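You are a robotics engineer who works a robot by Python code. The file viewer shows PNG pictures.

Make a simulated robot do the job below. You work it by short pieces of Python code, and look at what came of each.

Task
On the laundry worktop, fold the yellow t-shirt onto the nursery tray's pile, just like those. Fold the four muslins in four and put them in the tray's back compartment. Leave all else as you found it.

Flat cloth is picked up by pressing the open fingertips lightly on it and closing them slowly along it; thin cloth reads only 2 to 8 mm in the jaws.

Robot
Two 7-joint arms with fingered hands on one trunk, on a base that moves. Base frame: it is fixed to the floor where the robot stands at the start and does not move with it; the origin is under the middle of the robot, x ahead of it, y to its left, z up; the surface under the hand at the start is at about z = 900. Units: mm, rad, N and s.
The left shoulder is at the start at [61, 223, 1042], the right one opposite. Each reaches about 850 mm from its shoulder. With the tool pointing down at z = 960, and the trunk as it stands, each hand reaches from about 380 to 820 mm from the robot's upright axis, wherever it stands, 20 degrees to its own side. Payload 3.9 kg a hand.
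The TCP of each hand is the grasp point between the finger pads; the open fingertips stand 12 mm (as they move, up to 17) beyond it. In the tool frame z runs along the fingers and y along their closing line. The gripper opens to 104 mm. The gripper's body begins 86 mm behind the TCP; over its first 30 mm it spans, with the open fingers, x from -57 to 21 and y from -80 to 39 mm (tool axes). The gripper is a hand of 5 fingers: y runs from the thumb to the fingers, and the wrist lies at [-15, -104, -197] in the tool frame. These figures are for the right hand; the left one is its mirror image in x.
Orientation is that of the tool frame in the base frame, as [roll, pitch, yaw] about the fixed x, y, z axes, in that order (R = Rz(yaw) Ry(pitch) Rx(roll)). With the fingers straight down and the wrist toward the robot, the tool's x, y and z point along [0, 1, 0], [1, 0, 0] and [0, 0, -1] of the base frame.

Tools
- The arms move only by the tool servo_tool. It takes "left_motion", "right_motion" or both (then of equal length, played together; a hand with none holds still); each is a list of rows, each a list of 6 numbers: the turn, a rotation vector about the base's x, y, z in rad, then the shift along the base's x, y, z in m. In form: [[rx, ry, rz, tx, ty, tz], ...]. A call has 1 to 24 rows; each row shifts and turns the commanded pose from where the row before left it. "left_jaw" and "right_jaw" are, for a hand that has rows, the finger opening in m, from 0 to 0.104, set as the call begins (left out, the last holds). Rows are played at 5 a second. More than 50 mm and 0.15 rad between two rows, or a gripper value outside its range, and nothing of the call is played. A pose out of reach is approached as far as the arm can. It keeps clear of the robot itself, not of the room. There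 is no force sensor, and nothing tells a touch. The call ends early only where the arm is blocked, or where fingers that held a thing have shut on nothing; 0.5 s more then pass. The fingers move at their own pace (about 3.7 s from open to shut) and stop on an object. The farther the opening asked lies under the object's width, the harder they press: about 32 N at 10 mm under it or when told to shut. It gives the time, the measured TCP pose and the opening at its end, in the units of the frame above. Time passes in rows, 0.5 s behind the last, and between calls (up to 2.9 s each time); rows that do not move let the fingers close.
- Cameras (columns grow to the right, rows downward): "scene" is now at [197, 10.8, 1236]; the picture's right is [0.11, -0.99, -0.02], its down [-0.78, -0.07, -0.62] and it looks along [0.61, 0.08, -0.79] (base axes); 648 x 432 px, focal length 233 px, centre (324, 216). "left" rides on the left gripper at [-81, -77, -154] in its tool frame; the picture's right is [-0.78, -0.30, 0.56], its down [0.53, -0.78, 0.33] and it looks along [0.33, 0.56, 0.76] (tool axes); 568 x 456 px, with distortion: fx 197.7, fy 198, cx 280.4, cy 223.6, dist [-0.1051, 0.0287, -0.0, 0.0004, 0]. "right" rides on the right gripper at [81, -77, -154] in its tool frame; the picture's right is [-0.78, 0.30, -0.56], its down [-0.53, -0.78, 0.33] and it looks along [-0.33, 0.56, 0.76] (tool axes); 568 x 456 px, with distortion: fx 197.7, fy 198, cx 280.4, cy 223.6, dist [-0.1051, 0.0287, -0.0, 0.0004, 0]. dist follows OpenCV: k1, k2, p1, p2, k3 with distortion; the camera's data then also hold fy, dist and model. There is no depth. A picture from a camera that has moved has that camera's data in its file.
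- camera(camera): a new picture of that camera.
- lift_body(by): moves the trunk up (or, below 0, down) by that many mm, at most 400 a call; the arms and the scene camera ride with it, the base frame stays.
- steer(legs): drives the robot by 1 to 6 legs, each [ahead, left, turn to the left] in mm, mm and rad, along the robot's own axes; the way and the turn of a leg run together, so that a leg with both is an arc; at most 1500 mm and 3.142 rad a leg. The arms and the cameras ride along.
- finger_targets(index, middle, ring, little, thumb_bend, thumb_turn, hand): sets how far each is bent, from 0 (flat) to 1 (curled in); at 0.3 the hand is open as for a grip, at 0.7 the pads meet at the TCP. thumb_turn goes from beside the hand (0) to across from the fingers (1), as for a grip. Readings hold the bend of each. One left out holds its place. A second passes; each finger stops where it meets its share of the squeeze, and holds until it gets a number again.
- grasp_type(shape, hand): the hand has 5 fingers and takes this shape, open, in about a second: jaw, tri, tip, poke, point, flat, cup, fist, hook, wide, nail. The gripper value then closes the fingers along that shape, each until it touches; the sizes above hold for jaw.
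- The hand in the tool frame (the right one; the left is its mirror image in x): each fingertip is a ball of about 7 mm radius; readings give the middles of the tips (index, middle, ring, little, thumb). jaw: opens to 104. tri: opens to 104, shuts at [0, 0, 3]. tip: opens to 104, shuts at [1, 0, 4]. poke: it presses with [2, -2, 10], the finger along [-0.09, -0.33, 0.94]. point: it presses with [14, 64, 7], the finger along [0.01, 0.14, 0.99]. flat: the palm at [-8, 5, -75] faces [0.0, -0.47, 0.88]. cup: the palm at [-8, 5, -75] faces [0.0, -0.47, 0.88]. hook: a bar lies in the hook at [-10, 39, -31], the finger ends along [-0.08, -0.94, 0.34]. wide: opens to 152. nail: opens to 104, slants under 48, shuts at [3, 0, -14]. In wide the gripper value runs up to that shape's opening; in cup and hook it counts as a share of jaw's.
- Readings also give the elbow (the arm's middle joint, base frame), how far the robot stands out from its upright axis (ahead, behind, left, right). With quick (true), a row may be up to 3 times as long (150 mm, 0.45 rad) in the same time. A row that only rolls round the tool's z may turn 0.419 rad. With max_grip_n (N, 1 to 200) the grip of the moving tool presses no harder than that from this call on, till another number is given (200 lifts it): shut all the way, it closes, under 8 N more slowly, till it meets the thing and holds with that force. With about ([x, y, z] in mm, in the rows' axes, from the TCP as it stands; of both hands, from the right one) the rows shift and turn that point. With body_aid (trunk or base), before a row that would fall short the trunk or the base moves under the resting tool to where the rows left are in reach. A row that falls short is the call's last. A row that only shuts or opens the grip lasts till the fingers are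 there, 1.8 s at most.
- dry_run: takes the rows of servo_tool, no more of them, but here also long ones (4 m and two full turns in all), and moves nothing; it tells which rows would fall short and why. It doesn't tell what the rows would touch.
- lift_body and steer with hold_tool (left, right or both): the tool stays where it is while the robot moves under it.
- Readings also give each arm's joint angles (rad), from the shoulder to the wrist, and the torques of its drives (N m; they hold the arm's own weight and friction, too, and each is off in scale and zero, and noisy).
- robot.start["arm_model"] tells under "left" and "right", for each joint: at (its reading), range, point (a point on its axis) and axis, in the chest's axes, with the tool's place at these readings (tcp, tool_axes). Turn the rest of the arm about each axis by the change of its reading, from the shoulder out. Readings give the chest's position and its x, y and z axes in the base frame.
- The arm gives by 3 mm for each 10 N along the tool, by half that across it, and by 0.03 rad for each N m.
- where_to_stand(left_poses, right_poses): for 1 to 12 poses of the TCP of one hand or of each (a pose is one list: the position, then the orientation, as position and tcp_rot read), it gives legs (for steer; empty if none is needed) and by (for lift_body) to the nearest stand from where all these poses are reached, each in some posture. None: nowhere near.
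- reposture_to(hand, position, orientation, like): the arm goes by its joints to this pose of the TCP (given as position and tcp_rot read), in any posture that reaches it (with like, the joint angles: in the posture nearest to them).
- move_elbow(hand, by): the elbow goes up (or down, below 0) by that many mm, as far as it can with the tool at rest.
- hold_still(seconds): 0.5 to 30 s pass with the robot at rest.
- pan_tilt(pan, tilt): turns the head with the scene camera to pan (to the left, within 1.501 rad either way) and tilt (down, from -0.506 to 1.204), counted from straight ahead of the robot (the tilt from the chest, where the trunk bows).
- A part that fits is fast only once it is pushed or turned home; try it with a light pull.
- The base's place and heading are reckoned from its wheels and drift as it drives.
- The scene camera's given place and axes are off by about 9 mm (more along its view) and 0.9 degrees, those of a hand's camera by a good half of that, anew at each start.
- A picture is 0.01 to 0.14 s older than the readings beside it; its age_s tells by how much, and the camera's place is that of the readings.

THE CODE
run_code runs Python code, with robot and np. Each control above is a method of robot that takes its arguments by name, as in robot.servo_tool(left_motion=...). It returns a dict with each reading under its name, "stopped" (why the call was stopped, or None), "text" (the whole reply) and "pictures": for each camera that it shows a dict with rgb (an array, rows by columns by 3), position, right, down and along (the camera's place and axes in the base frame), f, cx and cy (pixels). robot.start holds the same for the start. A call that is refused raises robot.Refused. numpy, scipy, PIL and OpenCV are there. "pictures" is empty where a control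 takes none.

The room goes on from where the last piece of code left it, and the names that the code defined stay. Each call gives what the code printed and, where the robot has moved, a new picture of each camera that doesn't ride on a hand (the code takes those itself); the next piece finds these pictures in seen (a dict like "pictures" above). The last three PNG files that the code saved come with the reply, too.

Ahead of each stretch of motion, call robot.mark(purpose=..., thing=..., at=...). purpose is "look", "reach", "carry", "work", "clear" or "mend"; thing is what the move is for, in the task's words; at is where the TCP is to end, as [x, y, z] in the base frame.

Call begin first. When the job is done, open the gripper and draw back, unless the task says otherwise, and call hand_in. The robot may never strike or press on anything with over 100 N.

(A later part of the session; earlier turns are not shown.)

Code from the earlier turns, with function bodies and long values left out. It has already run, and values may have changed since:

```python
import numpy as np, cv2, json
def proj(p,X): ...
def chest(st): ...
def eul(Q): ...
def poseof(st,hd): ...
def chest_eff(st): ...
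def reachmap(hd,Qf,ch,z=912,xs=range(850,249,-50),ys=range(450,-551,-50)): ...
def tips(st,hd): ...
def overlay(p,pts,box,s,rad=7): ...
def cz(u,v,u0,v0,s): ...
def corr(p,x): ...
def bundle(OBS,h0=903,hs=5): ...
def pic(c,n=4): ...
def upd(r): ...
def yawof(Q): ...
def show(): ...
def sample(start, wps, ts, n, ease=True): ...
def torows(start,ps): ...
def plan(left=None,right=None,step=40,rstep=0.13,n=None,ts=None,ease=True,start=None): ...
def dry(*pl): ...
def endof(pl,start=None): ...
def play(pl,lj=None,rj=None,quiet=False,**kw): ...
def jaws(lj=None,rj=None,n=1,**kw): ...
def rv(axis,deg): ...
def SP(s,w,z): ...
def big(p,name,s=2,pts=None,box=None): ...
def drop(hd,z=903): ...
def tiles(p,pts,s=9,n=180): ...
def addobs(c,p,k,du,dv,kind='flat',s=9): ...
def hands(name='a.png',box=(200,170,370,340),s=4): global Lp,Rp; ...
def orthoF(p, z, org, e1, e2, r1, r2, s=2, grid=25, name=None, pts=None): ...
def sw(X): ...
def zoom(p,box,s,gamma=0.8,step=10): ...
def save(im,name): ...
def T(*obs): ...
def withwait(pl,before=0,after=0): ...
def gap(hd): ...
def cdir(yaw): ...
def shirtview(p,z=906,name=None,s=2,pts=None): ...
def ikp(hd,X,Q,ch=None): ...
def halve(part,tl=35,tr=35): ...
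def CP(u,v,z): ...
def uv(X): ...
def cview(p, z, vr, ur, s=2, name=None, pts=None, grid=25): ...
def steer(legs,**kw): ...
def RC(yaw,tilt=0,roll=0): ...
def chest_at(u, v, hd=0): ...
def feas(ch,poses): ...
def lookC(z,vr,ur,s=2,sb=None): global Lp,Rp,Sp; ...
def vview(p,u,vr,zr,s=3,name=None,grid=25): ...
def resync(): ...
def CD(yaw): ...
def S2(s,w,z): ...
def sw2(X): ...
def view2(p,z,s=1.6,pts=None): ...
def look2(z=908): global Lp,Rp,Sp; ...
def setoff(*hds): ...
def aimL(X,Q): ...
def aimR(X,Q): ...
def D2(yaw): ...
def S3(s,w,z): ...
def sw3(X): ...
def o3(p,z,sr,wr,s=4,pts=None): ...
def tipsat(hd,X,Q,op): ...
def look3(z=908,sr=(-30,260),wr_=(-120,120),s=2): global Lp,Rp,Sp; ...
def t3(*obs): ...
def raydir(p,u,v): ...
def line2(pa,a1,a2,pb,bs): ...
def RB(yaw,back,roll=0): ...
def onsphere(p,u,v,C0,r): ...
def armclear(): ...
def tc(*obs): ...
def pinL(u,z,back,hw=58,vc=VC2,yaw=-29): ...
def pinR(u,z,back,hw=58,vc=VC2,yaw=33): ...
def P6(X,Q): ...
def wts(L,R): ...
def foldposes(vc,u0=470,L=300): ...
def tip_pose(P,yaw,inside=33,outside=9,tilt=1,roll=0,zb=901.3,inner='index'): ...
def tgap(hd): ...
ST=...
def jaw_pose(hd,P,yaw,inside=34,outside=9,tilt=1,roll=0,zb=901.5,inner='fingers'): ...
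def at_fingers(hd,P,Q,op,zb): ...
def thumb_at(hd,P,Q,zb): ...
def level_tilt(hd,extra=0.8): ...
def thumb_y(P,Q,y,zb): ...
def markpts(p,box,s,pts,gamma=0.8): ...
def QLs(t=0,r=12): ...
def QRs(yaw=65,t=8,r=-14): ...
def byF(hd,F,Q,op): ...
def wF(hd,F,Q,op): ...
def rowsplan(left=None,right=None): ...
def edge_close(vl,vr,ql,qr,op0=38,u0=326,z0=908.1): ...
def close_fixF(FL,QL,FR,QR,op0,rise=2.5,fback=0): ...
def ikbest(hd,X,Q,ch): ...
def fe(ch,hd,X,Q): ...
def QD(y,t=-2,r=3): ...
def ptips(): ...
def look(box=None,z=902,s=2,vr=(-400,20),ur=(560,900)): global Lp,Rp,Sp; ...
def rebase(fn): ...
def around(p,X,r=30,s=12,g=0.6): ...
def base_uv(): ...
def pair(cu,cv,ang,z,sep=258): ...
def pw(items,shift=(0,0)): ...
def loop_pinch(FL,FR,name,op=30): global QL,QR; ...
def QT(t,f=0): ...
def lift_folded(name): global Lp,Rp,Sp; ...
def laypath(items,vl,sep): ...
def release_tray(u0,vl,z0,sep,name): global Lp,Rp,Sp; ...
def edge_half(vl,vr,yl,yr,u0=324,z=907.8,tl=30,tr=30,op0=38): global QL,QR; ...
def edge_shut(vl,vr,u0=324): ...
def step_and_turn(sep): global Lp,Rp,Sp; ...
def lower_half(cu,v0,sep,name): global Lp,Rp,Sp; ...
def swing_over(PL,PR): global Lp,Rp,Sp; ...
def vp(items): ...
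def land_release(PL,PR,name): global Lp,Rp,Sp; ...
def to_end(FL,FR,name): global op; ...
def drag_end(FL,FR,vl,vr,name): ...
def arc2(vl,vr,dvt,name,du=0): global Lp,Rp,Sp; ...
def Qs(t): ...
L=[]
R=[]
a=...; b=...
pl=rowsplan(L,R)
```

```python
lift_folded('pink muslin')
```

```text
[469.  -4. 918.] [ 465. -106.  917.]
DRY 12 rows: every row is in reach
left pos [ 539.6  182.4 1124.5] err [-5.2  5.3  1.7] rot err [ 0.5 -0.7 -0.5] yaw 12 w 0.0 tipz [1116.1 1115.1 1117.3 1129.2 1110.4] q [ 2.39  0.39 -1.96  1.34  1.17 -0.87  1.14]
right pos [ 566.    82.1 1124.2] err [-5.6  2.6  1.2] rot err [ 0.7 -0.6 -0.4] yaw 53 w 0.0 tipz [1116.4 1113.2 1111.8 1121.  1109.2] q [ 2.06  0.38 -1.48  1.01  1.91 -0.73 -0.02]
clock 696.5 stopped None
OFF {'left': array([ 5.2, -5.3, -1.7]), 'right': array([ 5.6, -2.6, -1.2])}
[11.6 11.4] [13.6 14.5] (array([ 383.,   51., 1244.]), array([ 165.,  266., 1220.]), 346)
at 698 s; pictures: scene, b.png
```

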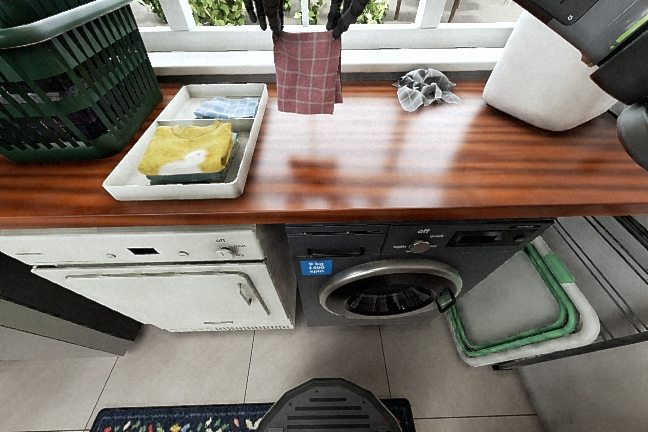

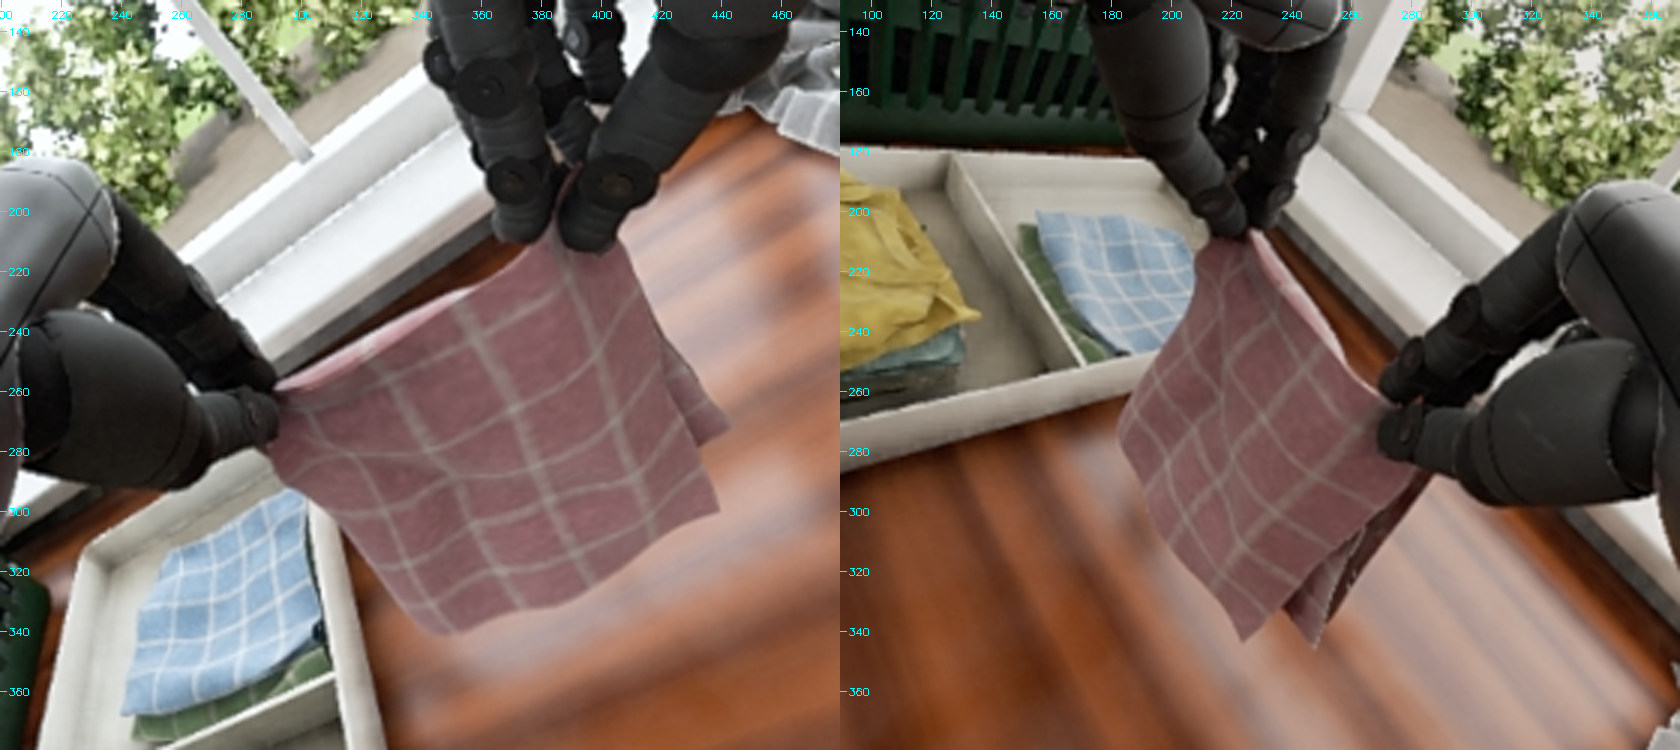

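```python
bu,bv=base_uv();print(bu,bv,ST['robot x, y, heading'])
steer([[-16-bu,55-bv,0.288-ST['robot x, y, heading'][2]]]);setoff()
XL=uv(poseof(ST,'left')[0]);XR=uv(poseof(ST,'right')[0]);print(base_uv(),XL,XR,gap('left'),gap('right'),armclear())
sep=float(XL[1]-XR[1]);print(sep)
pl=plan(left=[aimL(CP(735,258,1128),RC(-3,30,0))],right=[aimR(CP(735,258-sep,1128),RC(41,34,9))],step=25)
print(dry(pl))
```

```text
-147.03935342662072 -62.617158542058775 [-123.2, -101.8, 0.284]
base [-123.2   -101.8      0.284] -> [-33.3    47.8     0.292] None
left pos [ 630.5  337.6 1124.3] err [-2.   5.5  1.5] rot err [ 0.5 -0.8 -0.6] yaw 12 w 0.0 tipz [1115.9 1114.9 1117.1 1129.  1110.2] q [ 2.44  0.42 -1.96  1.43  1.15 -0.9   1.19]
right pos [ 656.7  236.6 1123.7] err [-3.3  2.   0.7] rot err [ 0.7 -0.5 -0.5] yaw 53 w 0.0 tipz [1115.9 1112.7 1111.3 1120.5 1108.7] q [ 2.11  0.44 -1.51  1.13  1.88 -0.71  0.07]
clock 700.0 stopped None
OFF {'left': array([ 2. , -5.5, -1.5]), 'right': array([ 3.3, -2. , -0.7])}
[-18.35276369  55.28929431] [ 700.  145. 1124.] [ 697.   40. 1124.] [11.6 11.4] [13.6 14.5] (array([ 514.,  173., 1243.]), array([ 283.,  397., 1230.]), 186)
105.0
DRY 6 rows: every row is in reach
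True
at 700 s; pictures: scene
```

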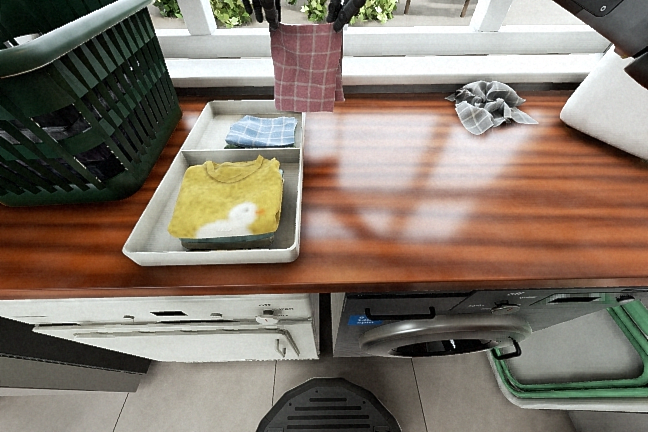

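```python
sep=104
pl=plan(left=[aimL(CP(745,258,1128),RC(-3,31,0))],right=[aimR(CP(745,258-sep,1128),RC(41,35,9))],step=25)
if dry(pl):
    play(pl);print(armclear())
    r=robot.move_elbow(hand='left',by=60);upd(r);show();setoff();print(armclear(),gap('left'),gap('right'))
    Sp=pic('scene');Lp=pic('left');Rp=pic('right')
    save(np.hstack([zoom(Lp,(220,130,480,400),3,step=20),zoom(Rp,(100,130,360,400),3,step=20)]),'b.png')
    save(np.hstack([cview(p,925,(90,360),(580,820),s=2.2) for p in (Sp,Lp,Rp)]),'a.png')
```

```text
DRY 6 rows: every row is in reach
left pos [ 639.6  460.4 1128.2] err [-3.4  7.   1.7] rot err [ 0.6 -0.8 -0.9] yaw 12 w 0.0 tipz [1120.  1119.  1121.  1132.7 1113.9] q [ 2.38  0.6  -1.96  1.3   1.22 -0.74  0.9 ]
right pos [ 670.7  360.1 1127.4] err [-3.2  2.8  0.1] rot err [ 0.3 -0.3 -0.2] yaw 51 w 0.0 tipz [1120.  1117.2 1115.5 1124.5 1111.8] q [ 2.06  0.07 -1.48  0.74  1.8  -0.6   0.04]
clock 703.3 stopped None
(array([ 553.,  287., 1241.]), array([ 273.,  448., 1201.]), 119)
left pos [ 640.5  459.7 1128.3] err [-2.5  6.3  1.8] rot err [ 0.5 -0.7 -1. ] yaw 12 w 0.0 tipz [1120.1 1119.1 1121.1 1132.8 1114. ] q [ 2.65  0.41 -2.51  1.29  1.53 -0.42  1.  ]
right pos [ 671.   360.4 1128. ] err [-2.9  3.1  0.7] rot err [ 0.4 -0.3 -0.2] yaw 51 w 0.0 tipz [1120.6 1117.9 1116.1 1125.1 1112.4] q [ 2.06  0.07 -1.48  0.73  1.8  -0.6   0.04]
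clock 704.7 stopped None
OFF {'left': array([ 2.5, -6.3, -1.8]), 'right': array([ 2.9, -3.1, -0.7])}
(array([ 554.,  287., 1241.]), array([ 245.,  399., 1268.]), 147) [11.6 11.4] [13.6 14.5]
at 705 s; pictures: scene, b.png, a.png
```

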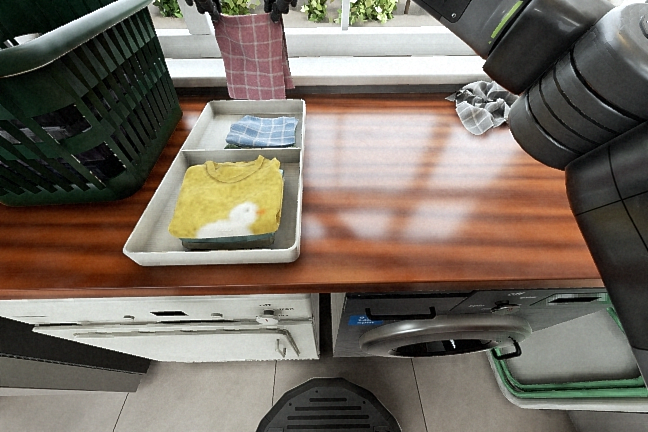

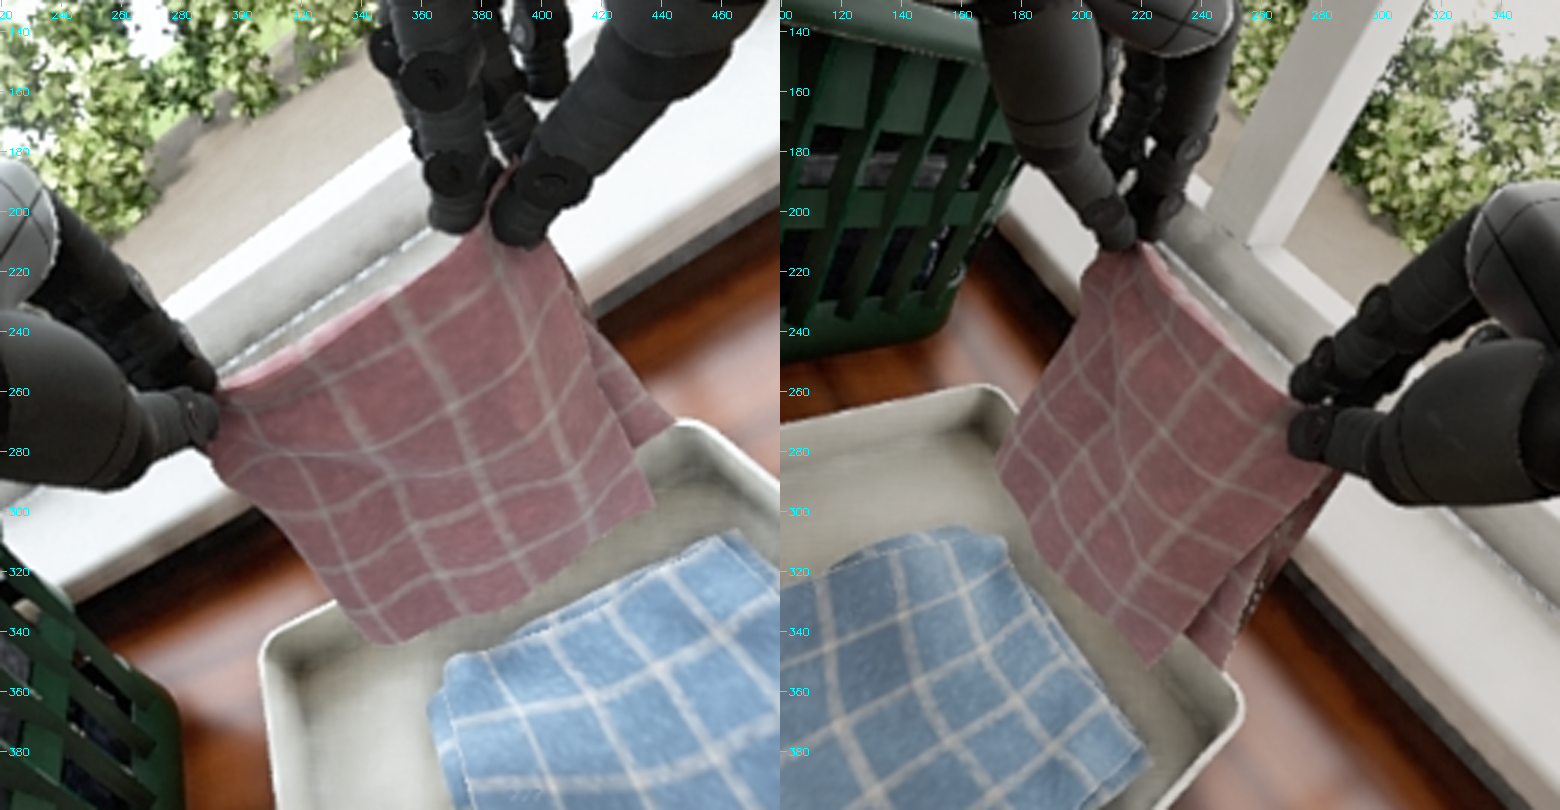

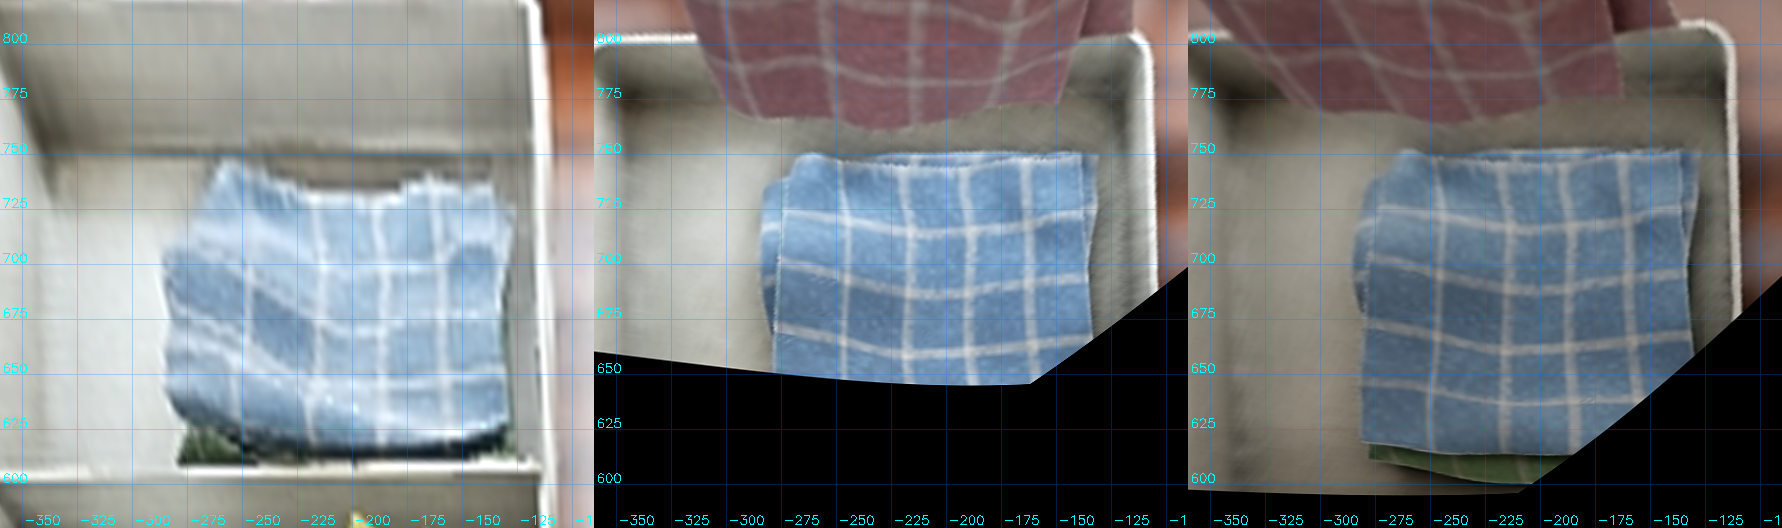

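```python
print('pink near BR',tc((Lp,438,299),(Rp,223.7,351.7)))
print('pink far BR',tc((Lp,446,271),(Rp,247.3,353.3)))
print('pink BL',tc((Lp,345,344),(Rp,172.5,285)))
print('blue FR',tc((Lp,459.3,308.3),(Rp,220,377)))
def hz(u,v):
    # height by matching patch between the two hand cameras
    best=[]
    for z in np.arange(905,950,1.0):
        g=np.array([CP(u+a,v+b,z) for a in np.arange(-14,15,1.5) for b in np.arange(-14,15,1.5)])
        vals=[]
        for p in (Lp,Rp):
            xy=proj(p,g).astype(np.float32)
            vals.append(cv2.remap(p['rgb'].astype(np.float32).mean(2),xy[:,0][None],xy[:,1][None],cv2.INTER_LINEAR)[0])
        best.append((np.corrcoef(*vals)[0,1],z))
    return max(best)
for u in (730,705,680,665):
    print(u,[ (v,)+tuple(np.round(hz(u,v),2)) for v in (265,235,205,175)])
```

```text
pink near BR ([751.0, 155.0, 964.0], array([2.2, 2.2]))
pink far BR ([761.0, 131.0, 988.0], array([1.6, 1.6]))
pink BL ([754.0, 287.0, 954.0], array([0.4, 0.4]))
blue FR ([752.0, 138.0, 924.0], array([1.1, 1.1]))
730 [(265, np.float64(0.77), np.float64(923.0)), (235, np.float64(0.86), np.float64(917.0)), (205, np.float64(0.78), np.float64(914.0)), (175, np.float64(0.83), np.float64(916.0))]
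705 [(265, np.float64(0.89), np.float64(917.0)), (235, np.float64(0.86), np.float64(926.0)), (205, np.float64(0.86), np.float64(915.0)), (175, np.float64(0.76), np.float64(917.0))]
680 [(265, np.float64(0.56), np.float64(913.0)), (235, np.float64(0.8), np.float64(926.0)), (205, np.float64(0.72), np.float64(917.0)), (175, np.float64(0.81), np.float64(917.0))]
665 [(265, np.float64(0.38), np.float64(922.0)), (235, np.float64(0.7), np.float64(926.0)), (205, np.float64(0.68), np.float64(917.0)), (175, np.float64(0.75), np.float64(917.0))]
at 705 s; pictures: none, as the robot has not moved
```

```python
pl=laypath([(753,1092,32,0,36),(746,1067,32,0,35),(717,1041,30,.2,31),(680,1007,25,.3,25),(656,984,20,.5,20),(640,962,14,.6,14)],258,sep)
if dry(pl):
    robot.mark(purpose='carry',thing='pink muslin',at=CP(640,206,962).tolist())
    play(pl);print(gap('left'),gap('right'),armclear())
    Sp=pic('scene');Lp=pic('left');Rp=pic('right')
    save(np.hstack([zoom(Lp,(220,130,480,380),3,step=20),zoom(Rp,(100,130,360,380),3,step=20)]),'b.png')
    save(np.hstack([cview(p,928,(90,360),(580,820),s=2.2) for p in (Sp,Lp,Rp)]),'a.png')
```

```text
DRY 15 rows: every row is in reach
left pos [540.4 428.5 961.1] err [-2.5  5.6  0.9] rot err [ 0.1 -1.2 -0.6] yaw 11 w 0.0 tipz [951.3 950.1 953.9 966.4 949.2] q [ 2.37  0.77 -2.12  1.76  1.14 -0.82  1.14]
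right pos [569.2 328.3 962.8] err [-3.6  2.   1.5] rot err [ 0.6 -0.7 -0.6] yaw 54 w 0.0 tipz [953.4 951.  951.2 961.5 949.6] q [ 2.1   0.23 -1.82  1.31  1.61 -0.61  0.58]
clock 709.2 stopped None
[11.  10.8] [13.6 13.8] (array([ 490.,  287., 1124.]), array([ 250.,  495., 1174.]), 95)
at 709 s; pictures: scene, b.png, a.png
```

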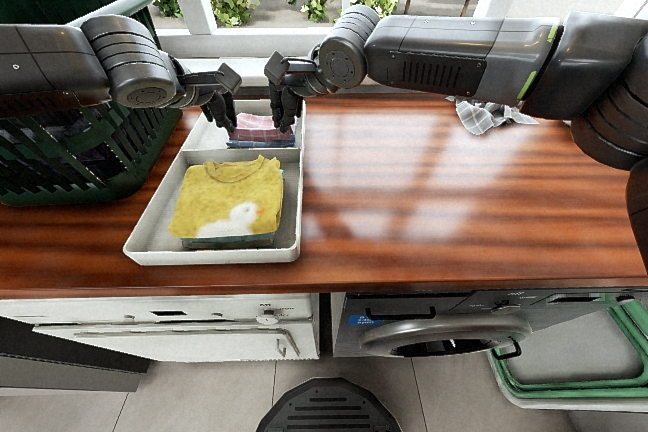

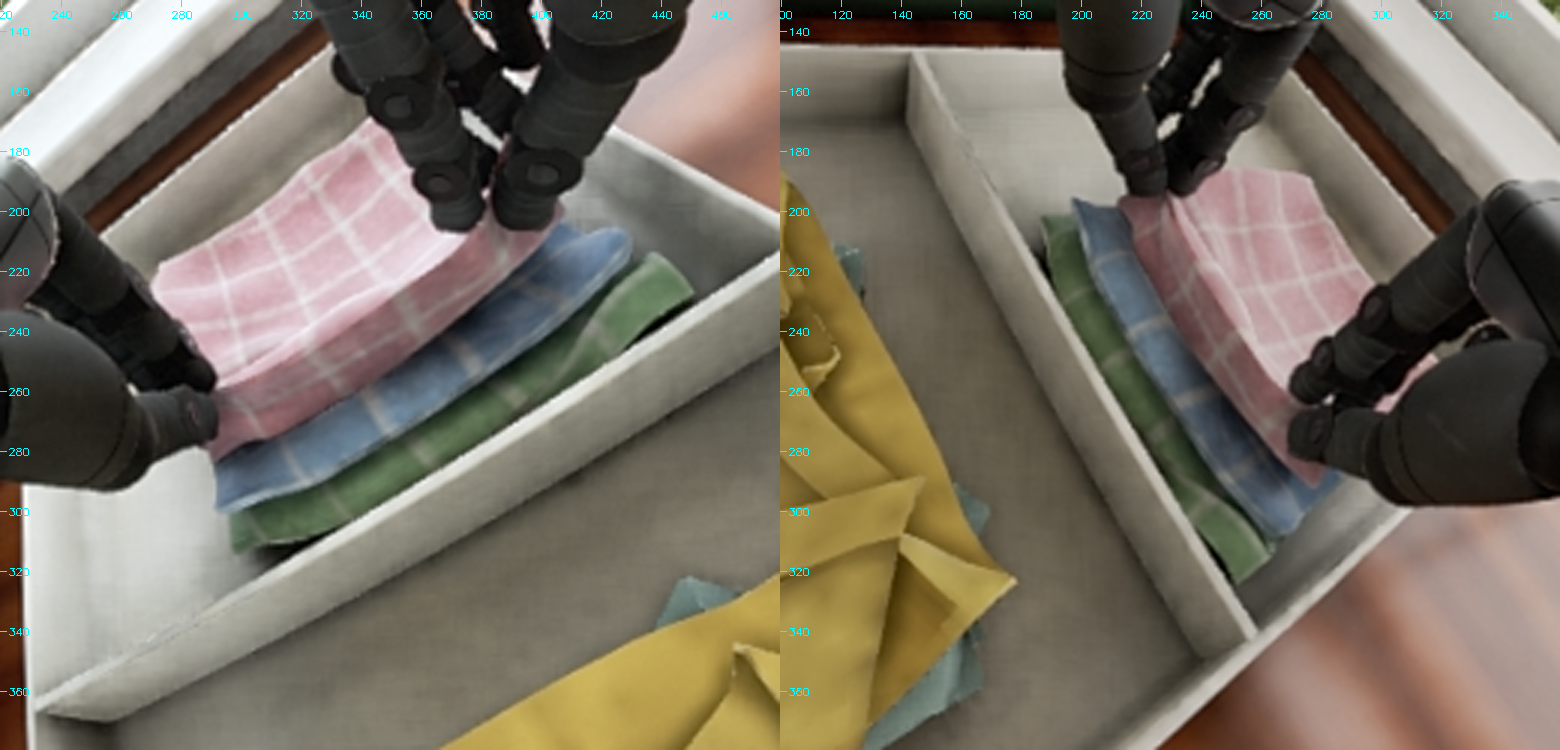

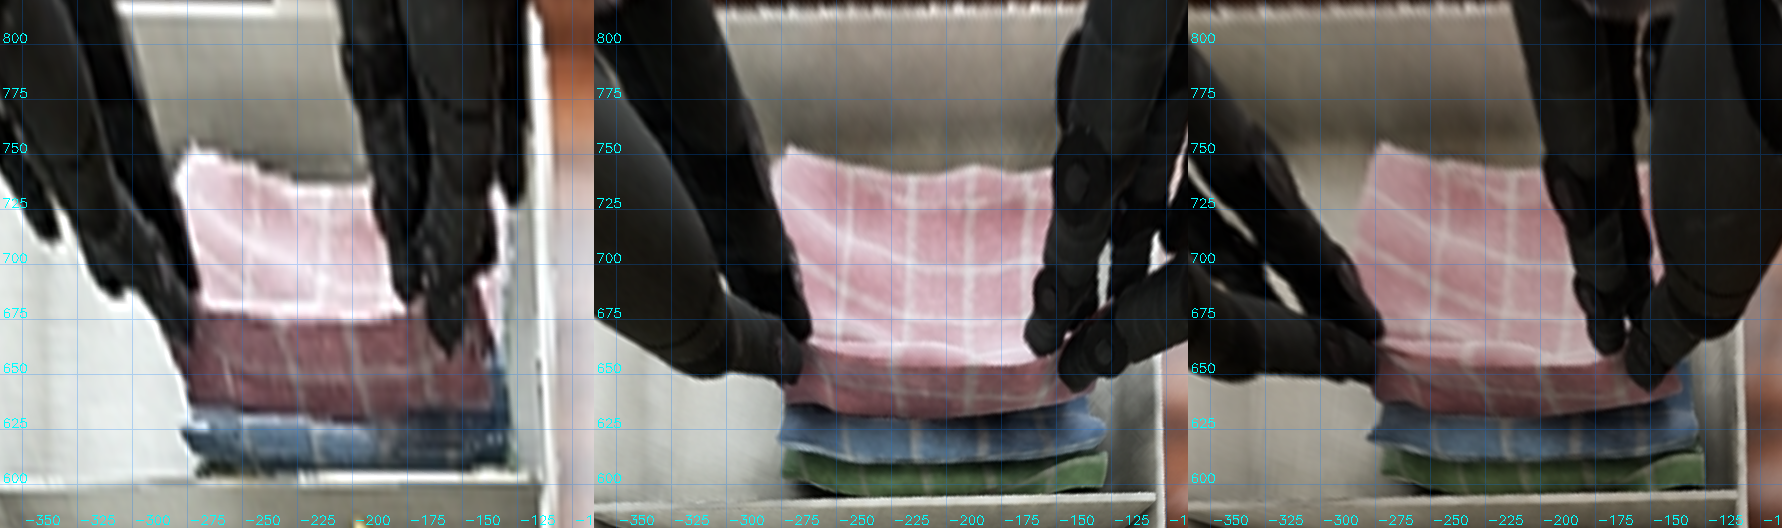

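```python
release_tray(638,257,962,sep,'pink muslin')
```

```text
DRY 8 rows: every row is in reach
left pos [ 549.1  406.5 1053.5] err [-2.2  5.1  1.3] rot err [ 0.5 -1.  -1. ] yaw 10 w 20.8 tipz [1047.4 1046.6 1051.7 1063.6 1038.7] q [ 2.48  0.68 -2.04  1.63  1.4  -0.93  0.95]
right pos [ 585.6  280.2 1054.9] err [-3.5  1.9  1.6] rot err [ 0.6 -0.8 -0.6] yaw 54 w 22.4 tipz [1048.9 1046.6 1049.  1058.8 1041. ] q [ 2.2   0.32 -1.71  1.26  1.8  -0.79  0.37]
clock 711.3 stopped None
[34.7 34.7] [34.3 35.4] (array([ 493.,  264., 1217.]), array([ 246.,  472., 1212.]), 138)
at 711 s; pictures: scene, b.png, a.png
```

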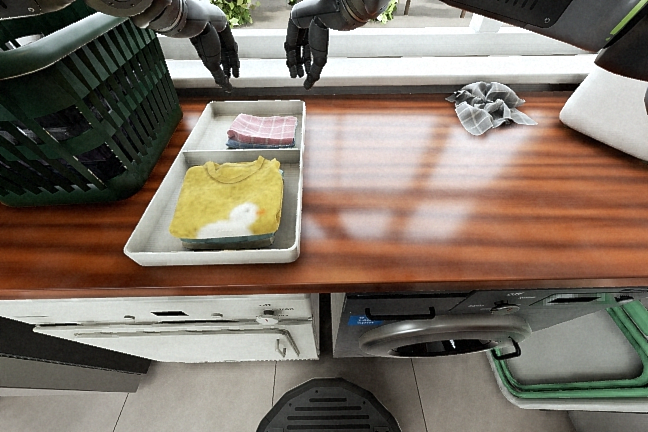

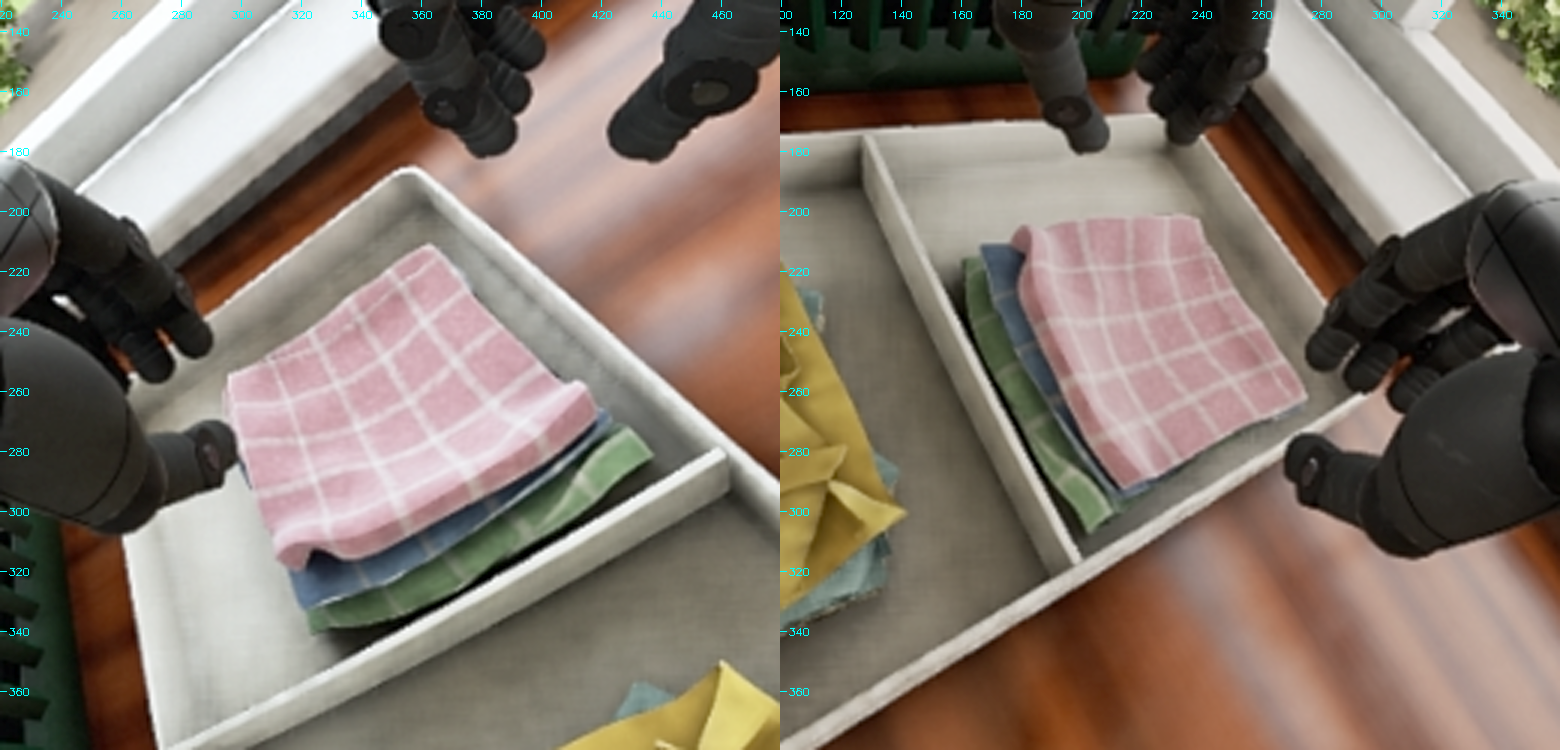

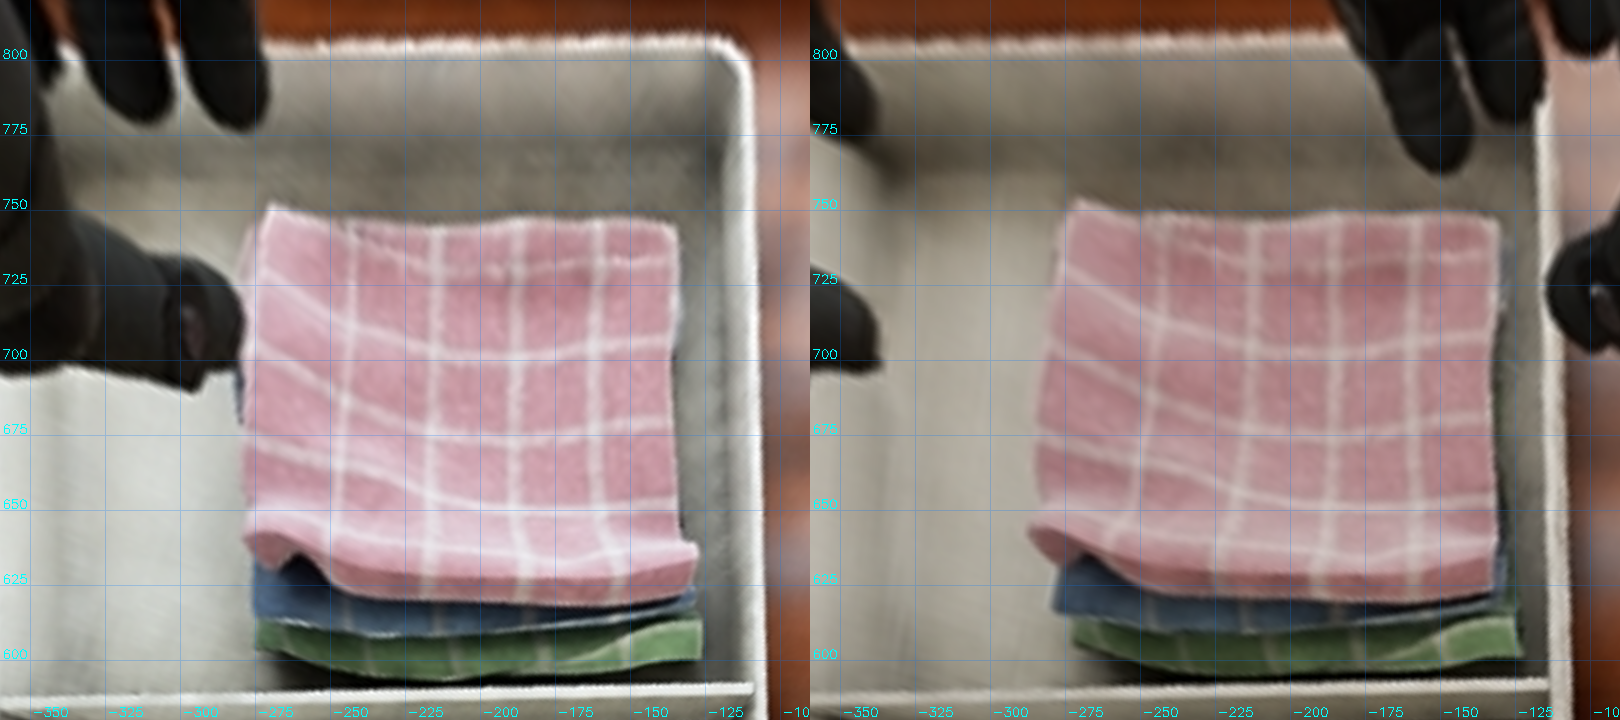

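```python
setoff()
Sp=pic('scene',8)
save(zoom(Sp,(430,60,560,150),10,step=10),'a.png')
save(cview(Sp,903,(-600,-220),(620,900),s=3),'b.png')
print(base_uv(),uv(poseof(ST,'left')[0]),uv(poseof(ST,'right')[0]))
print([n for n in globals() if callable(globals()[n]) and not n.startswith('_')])
```

```text
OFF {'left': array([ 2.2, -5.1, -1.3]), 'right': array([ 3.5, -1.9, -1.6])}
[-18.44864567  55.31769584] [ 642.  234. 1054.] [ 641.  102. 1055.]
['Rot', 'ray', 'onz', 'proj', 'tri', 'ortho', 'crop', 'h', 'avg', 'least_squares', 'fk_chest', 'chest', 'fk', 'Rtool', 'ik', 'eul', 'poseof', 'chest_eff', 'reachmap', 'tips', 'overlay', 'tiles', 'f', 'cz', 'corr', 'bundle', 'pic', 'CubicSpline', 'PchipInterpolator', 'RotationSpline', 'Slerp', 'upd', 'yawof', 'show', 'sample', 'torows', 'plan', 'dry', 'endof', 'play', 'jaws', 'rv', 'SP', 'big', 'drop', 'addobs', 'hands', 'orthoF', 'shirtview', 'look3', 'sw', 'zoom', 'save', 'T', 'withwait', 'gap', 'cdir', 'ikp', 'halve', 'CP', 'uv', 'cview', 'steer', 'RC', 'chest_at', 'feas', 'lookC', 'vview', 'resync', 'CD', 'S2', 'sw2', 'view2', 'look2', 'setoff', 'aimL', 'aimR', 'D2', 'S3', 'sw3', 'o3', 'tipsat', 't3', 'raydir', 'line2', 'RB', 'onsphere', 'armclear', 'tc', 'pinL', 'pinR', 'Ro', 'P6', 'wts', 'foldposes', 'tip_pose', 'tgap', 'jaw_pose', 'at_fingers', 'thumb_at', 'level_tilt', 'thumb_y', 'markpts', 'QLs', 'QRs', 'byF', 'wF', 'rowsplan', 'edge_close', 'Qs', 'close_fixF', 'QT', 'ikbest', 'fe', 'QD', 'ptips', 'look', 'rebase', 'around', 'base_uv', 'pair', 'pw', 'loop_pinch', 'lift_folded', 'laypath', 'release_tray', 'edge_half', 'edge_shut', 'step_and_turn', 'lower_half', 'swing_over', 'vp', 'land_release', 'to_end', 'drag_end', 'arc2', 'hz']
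at 711 s; pictures: a.png, b.png
```

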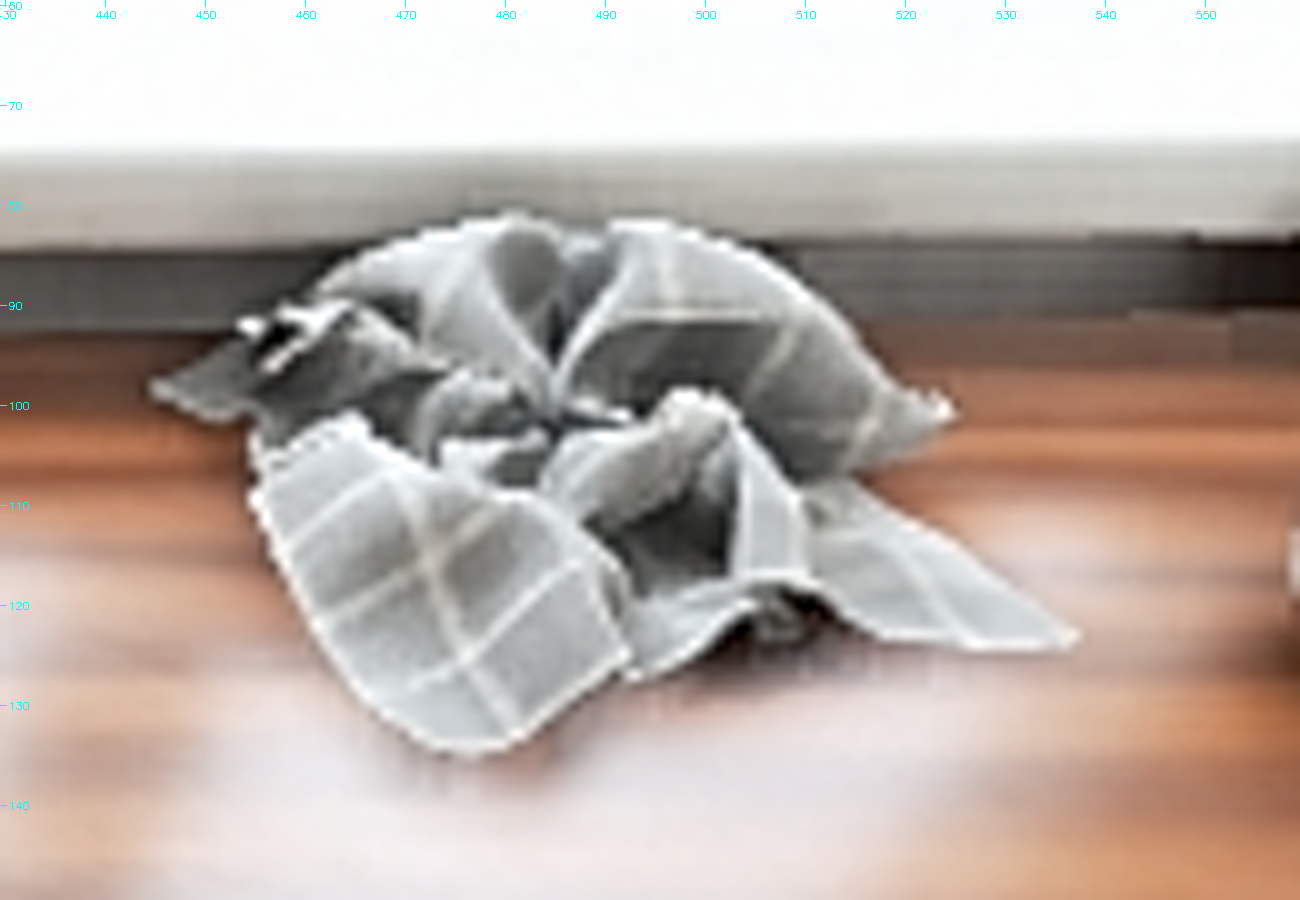

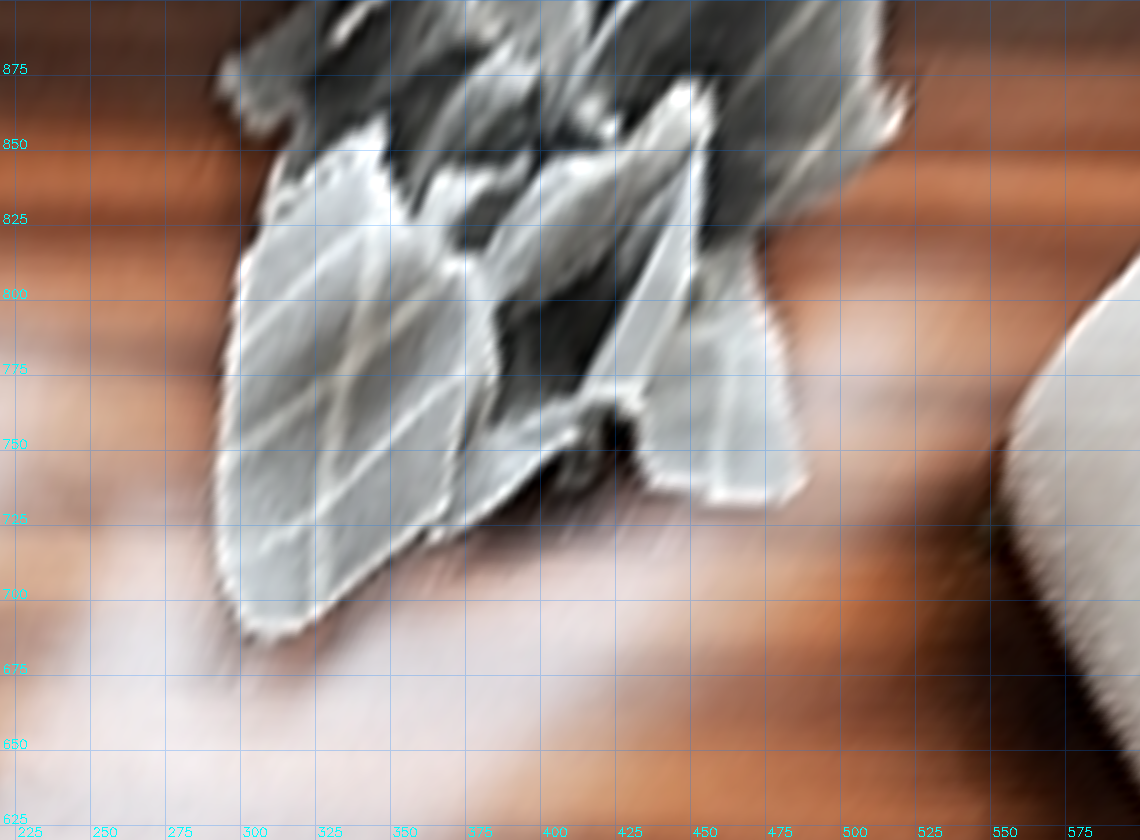

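```python
op=38
for bv_ in (-195,-215):
  for hdg in (0,-10):
    ch=chest_at(-20,bv_,hdg)
    print(bv_,hdg,'L',[(y,t,fe(ch,'left',byF('left',(715,-322,908),RC(y,t,-3),op),RC(y,t,-3))) for y in (-30,-42,-55) for t in (-2,8)])
    print(bv_,hdg,'R',[(y,t,fe(ch,'right',byF('right',(757,-467,908),RC(y,t,3),op),RC(y,t,3))) for y in (0,15,30) for t in (-2,8)])
save(zoom(Sp,(440,0,648,200),5,step=20),'a.png')
```

```text
-195 0 L [(-30, -2, '0.5'), (-30, 8, '0.9'), (-42, -2, '0.2'), (-42, 8, '0.8'), (-55, -2, ' x '), (-55, 8, '0.5')]
-195 0 R [(0, -2, '0.9'), (0, 8, '1.2'), (15, -2, '0.8'), (15, 8, '1.1'), (30, -2, '0.5'), (30, 8, '0.9')]
-195 -10 L [(-30, -2, '0.9'), (-30, 8, '1.2'), (-42, -2, '0.9'), (-42, 8, '1.1'), (-55, -2, '0.7'), (-55, 8, '1.0')]
-195 -10 R [(0, -2, '0.5'), (0, 8, '0.9'), (15, -2, '0.2'), (15, 8, '0.8'), (30, -2, ' x '), (30, 8, '0.4')]
-215 0 L [(-30, -2, '0.6'), (-30, 8, '1.0'), (-42, -2, '0.4'), (-42, 8, '0.9'), (-55, -2, ' x '), (-55, 8, '0.6')]
-215 0 R [(0, -2, '1.0'), (0, 8, '1.2'), (15, -2, '0.8'), (15, 8, '1.1'), (30, -2, '0.6'), (30, 8, '0.9')]
-215 -10 L [(-30, -2, '1.0'), (-30, 8, '1.2'), (-42, -2, '0.9'), (-42, 8, '1.2'), (-55, -2, '0.8'), (-55, 8, '1.0')]
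-215 -10 R [(0, -2, '0.6'), (0, 8, '0.9'), (15, -2, '0.3'), (15, 8, '0.8'), (30, -2, ' x '), (30, 8, '0.5')]
at 711 s; pictures: a.png
```

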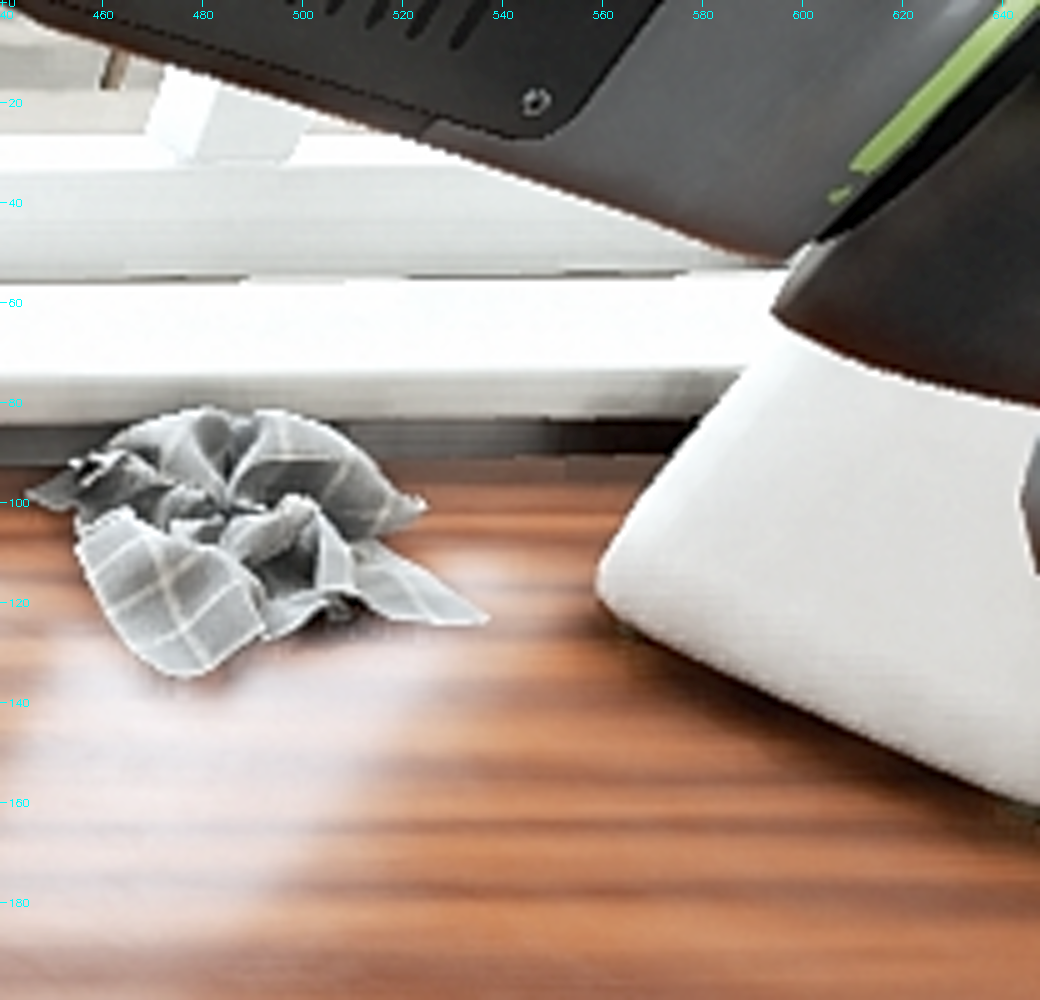

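```python
robot.mark(purpose='reach',thing='grey muslin',at=CP(712,-385,915).tolist())
bu,bv=base_uv()
steer([[-22-bu,-205-bv,0.288-np.radians(3)-ST['robot x, y, heading'][2]]]);setoff()
print(base_uv(),uv(poseof(ST,'left')[0]),uv(poseof(ST,'right')[0]),uv(np.array(ST['right_elbow'],float)))
op=38
pl=plan(left=[wF('left',(690,-300,1000),RC(-33,4,-3),op)],right=[wF('right',(725,-450,1000),RC(10,4,3),op)],step=35)
if dry(pl):
    play(pl,lj=op,rj=op);setoff();ptips()
    look(vr=(-600,-220),ur=(620,900),z=904,s=2.2)
```

```text
base [-33.4    47.8     0.292] -> [  31.3   -214.       0.235] None
left pos [ 634.5  107.2 1053.2] err [-0.7  1.5  1. ] rot err [ 0.4 -1.1 -1.1] yaw 7 w 20.8 tipz [1047.1 1046.3 1051.3 1063.2 1038.4] q [ 2.48  0.68 -2.04  1.63  1.4  -0.93  0.96]
right pos [ 663.7  -20.8 1054.2] err [-2.2 -1.5  0.9] rot err [ 0.6 -0.6 -0.7] yaw 51 w 22.4 tipz [1048.2 1045.8 1048.2 1057.9 1040.3] q [ 2.2   0.32 -1.71  1.26  1.8  -0.79  0.36]
clock 713.7 stopped None
OFF {'left': array([ 0.7, -1.5, -1. ]), 'right': array([ 2.2,  1.5, -0.9])}
[ -30.76822607 -214.07710355] [ 639.  -77. 1053.] [ 630. -208. 1054.] [ 298. -543. 1176.]
DRY 9 rows: every row is in reach
left pos [ 720.1  -87.4 1001.6] err [-1.6  0.6  0.5] rot err [-0.4 -0.9 -1.2] yaw -17 w 37.6 tipz [ 992.9  992.9  995.3 1007.5  989.9] q [ 2.15  0.17 -1.79  1.01  1.78 -0.93  0.35]
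right pos [ 797.6 -236.2 1002.4] err [-3.1 -2.6  1.2] rot err [ 0.2 -0.7 -0.4] yaw 26 w 38.4 tipz [ 993.5  993.8  996.3 1007.1  990.2] q [ 2.17  0.52 -1.86  1.04  1.74 -0.96  0.33]
clock 715.9 stopped None
OFF {'left': array([ 1.6, -0.6, -0.5]), 'right': array([ 3.1,  2.6, -1.2])}
left [[684.3, -308.1, 999.9], [693.3, -294.2, 999.9], [704.1, -280.0, 1002.3], [712.9, -268.6, 1014.5], [644.0, -273.4, 996.9]]
right [[722.7, -442.9, 1000.5], [725.1, -458.6, 1000.8], [728.7, -476.2, 1003.3], [731.7, -490.6, 1014.1], [671.2, -456.9, 997.2]]
at 716 s; pictures: scene, b.png, c.png
```

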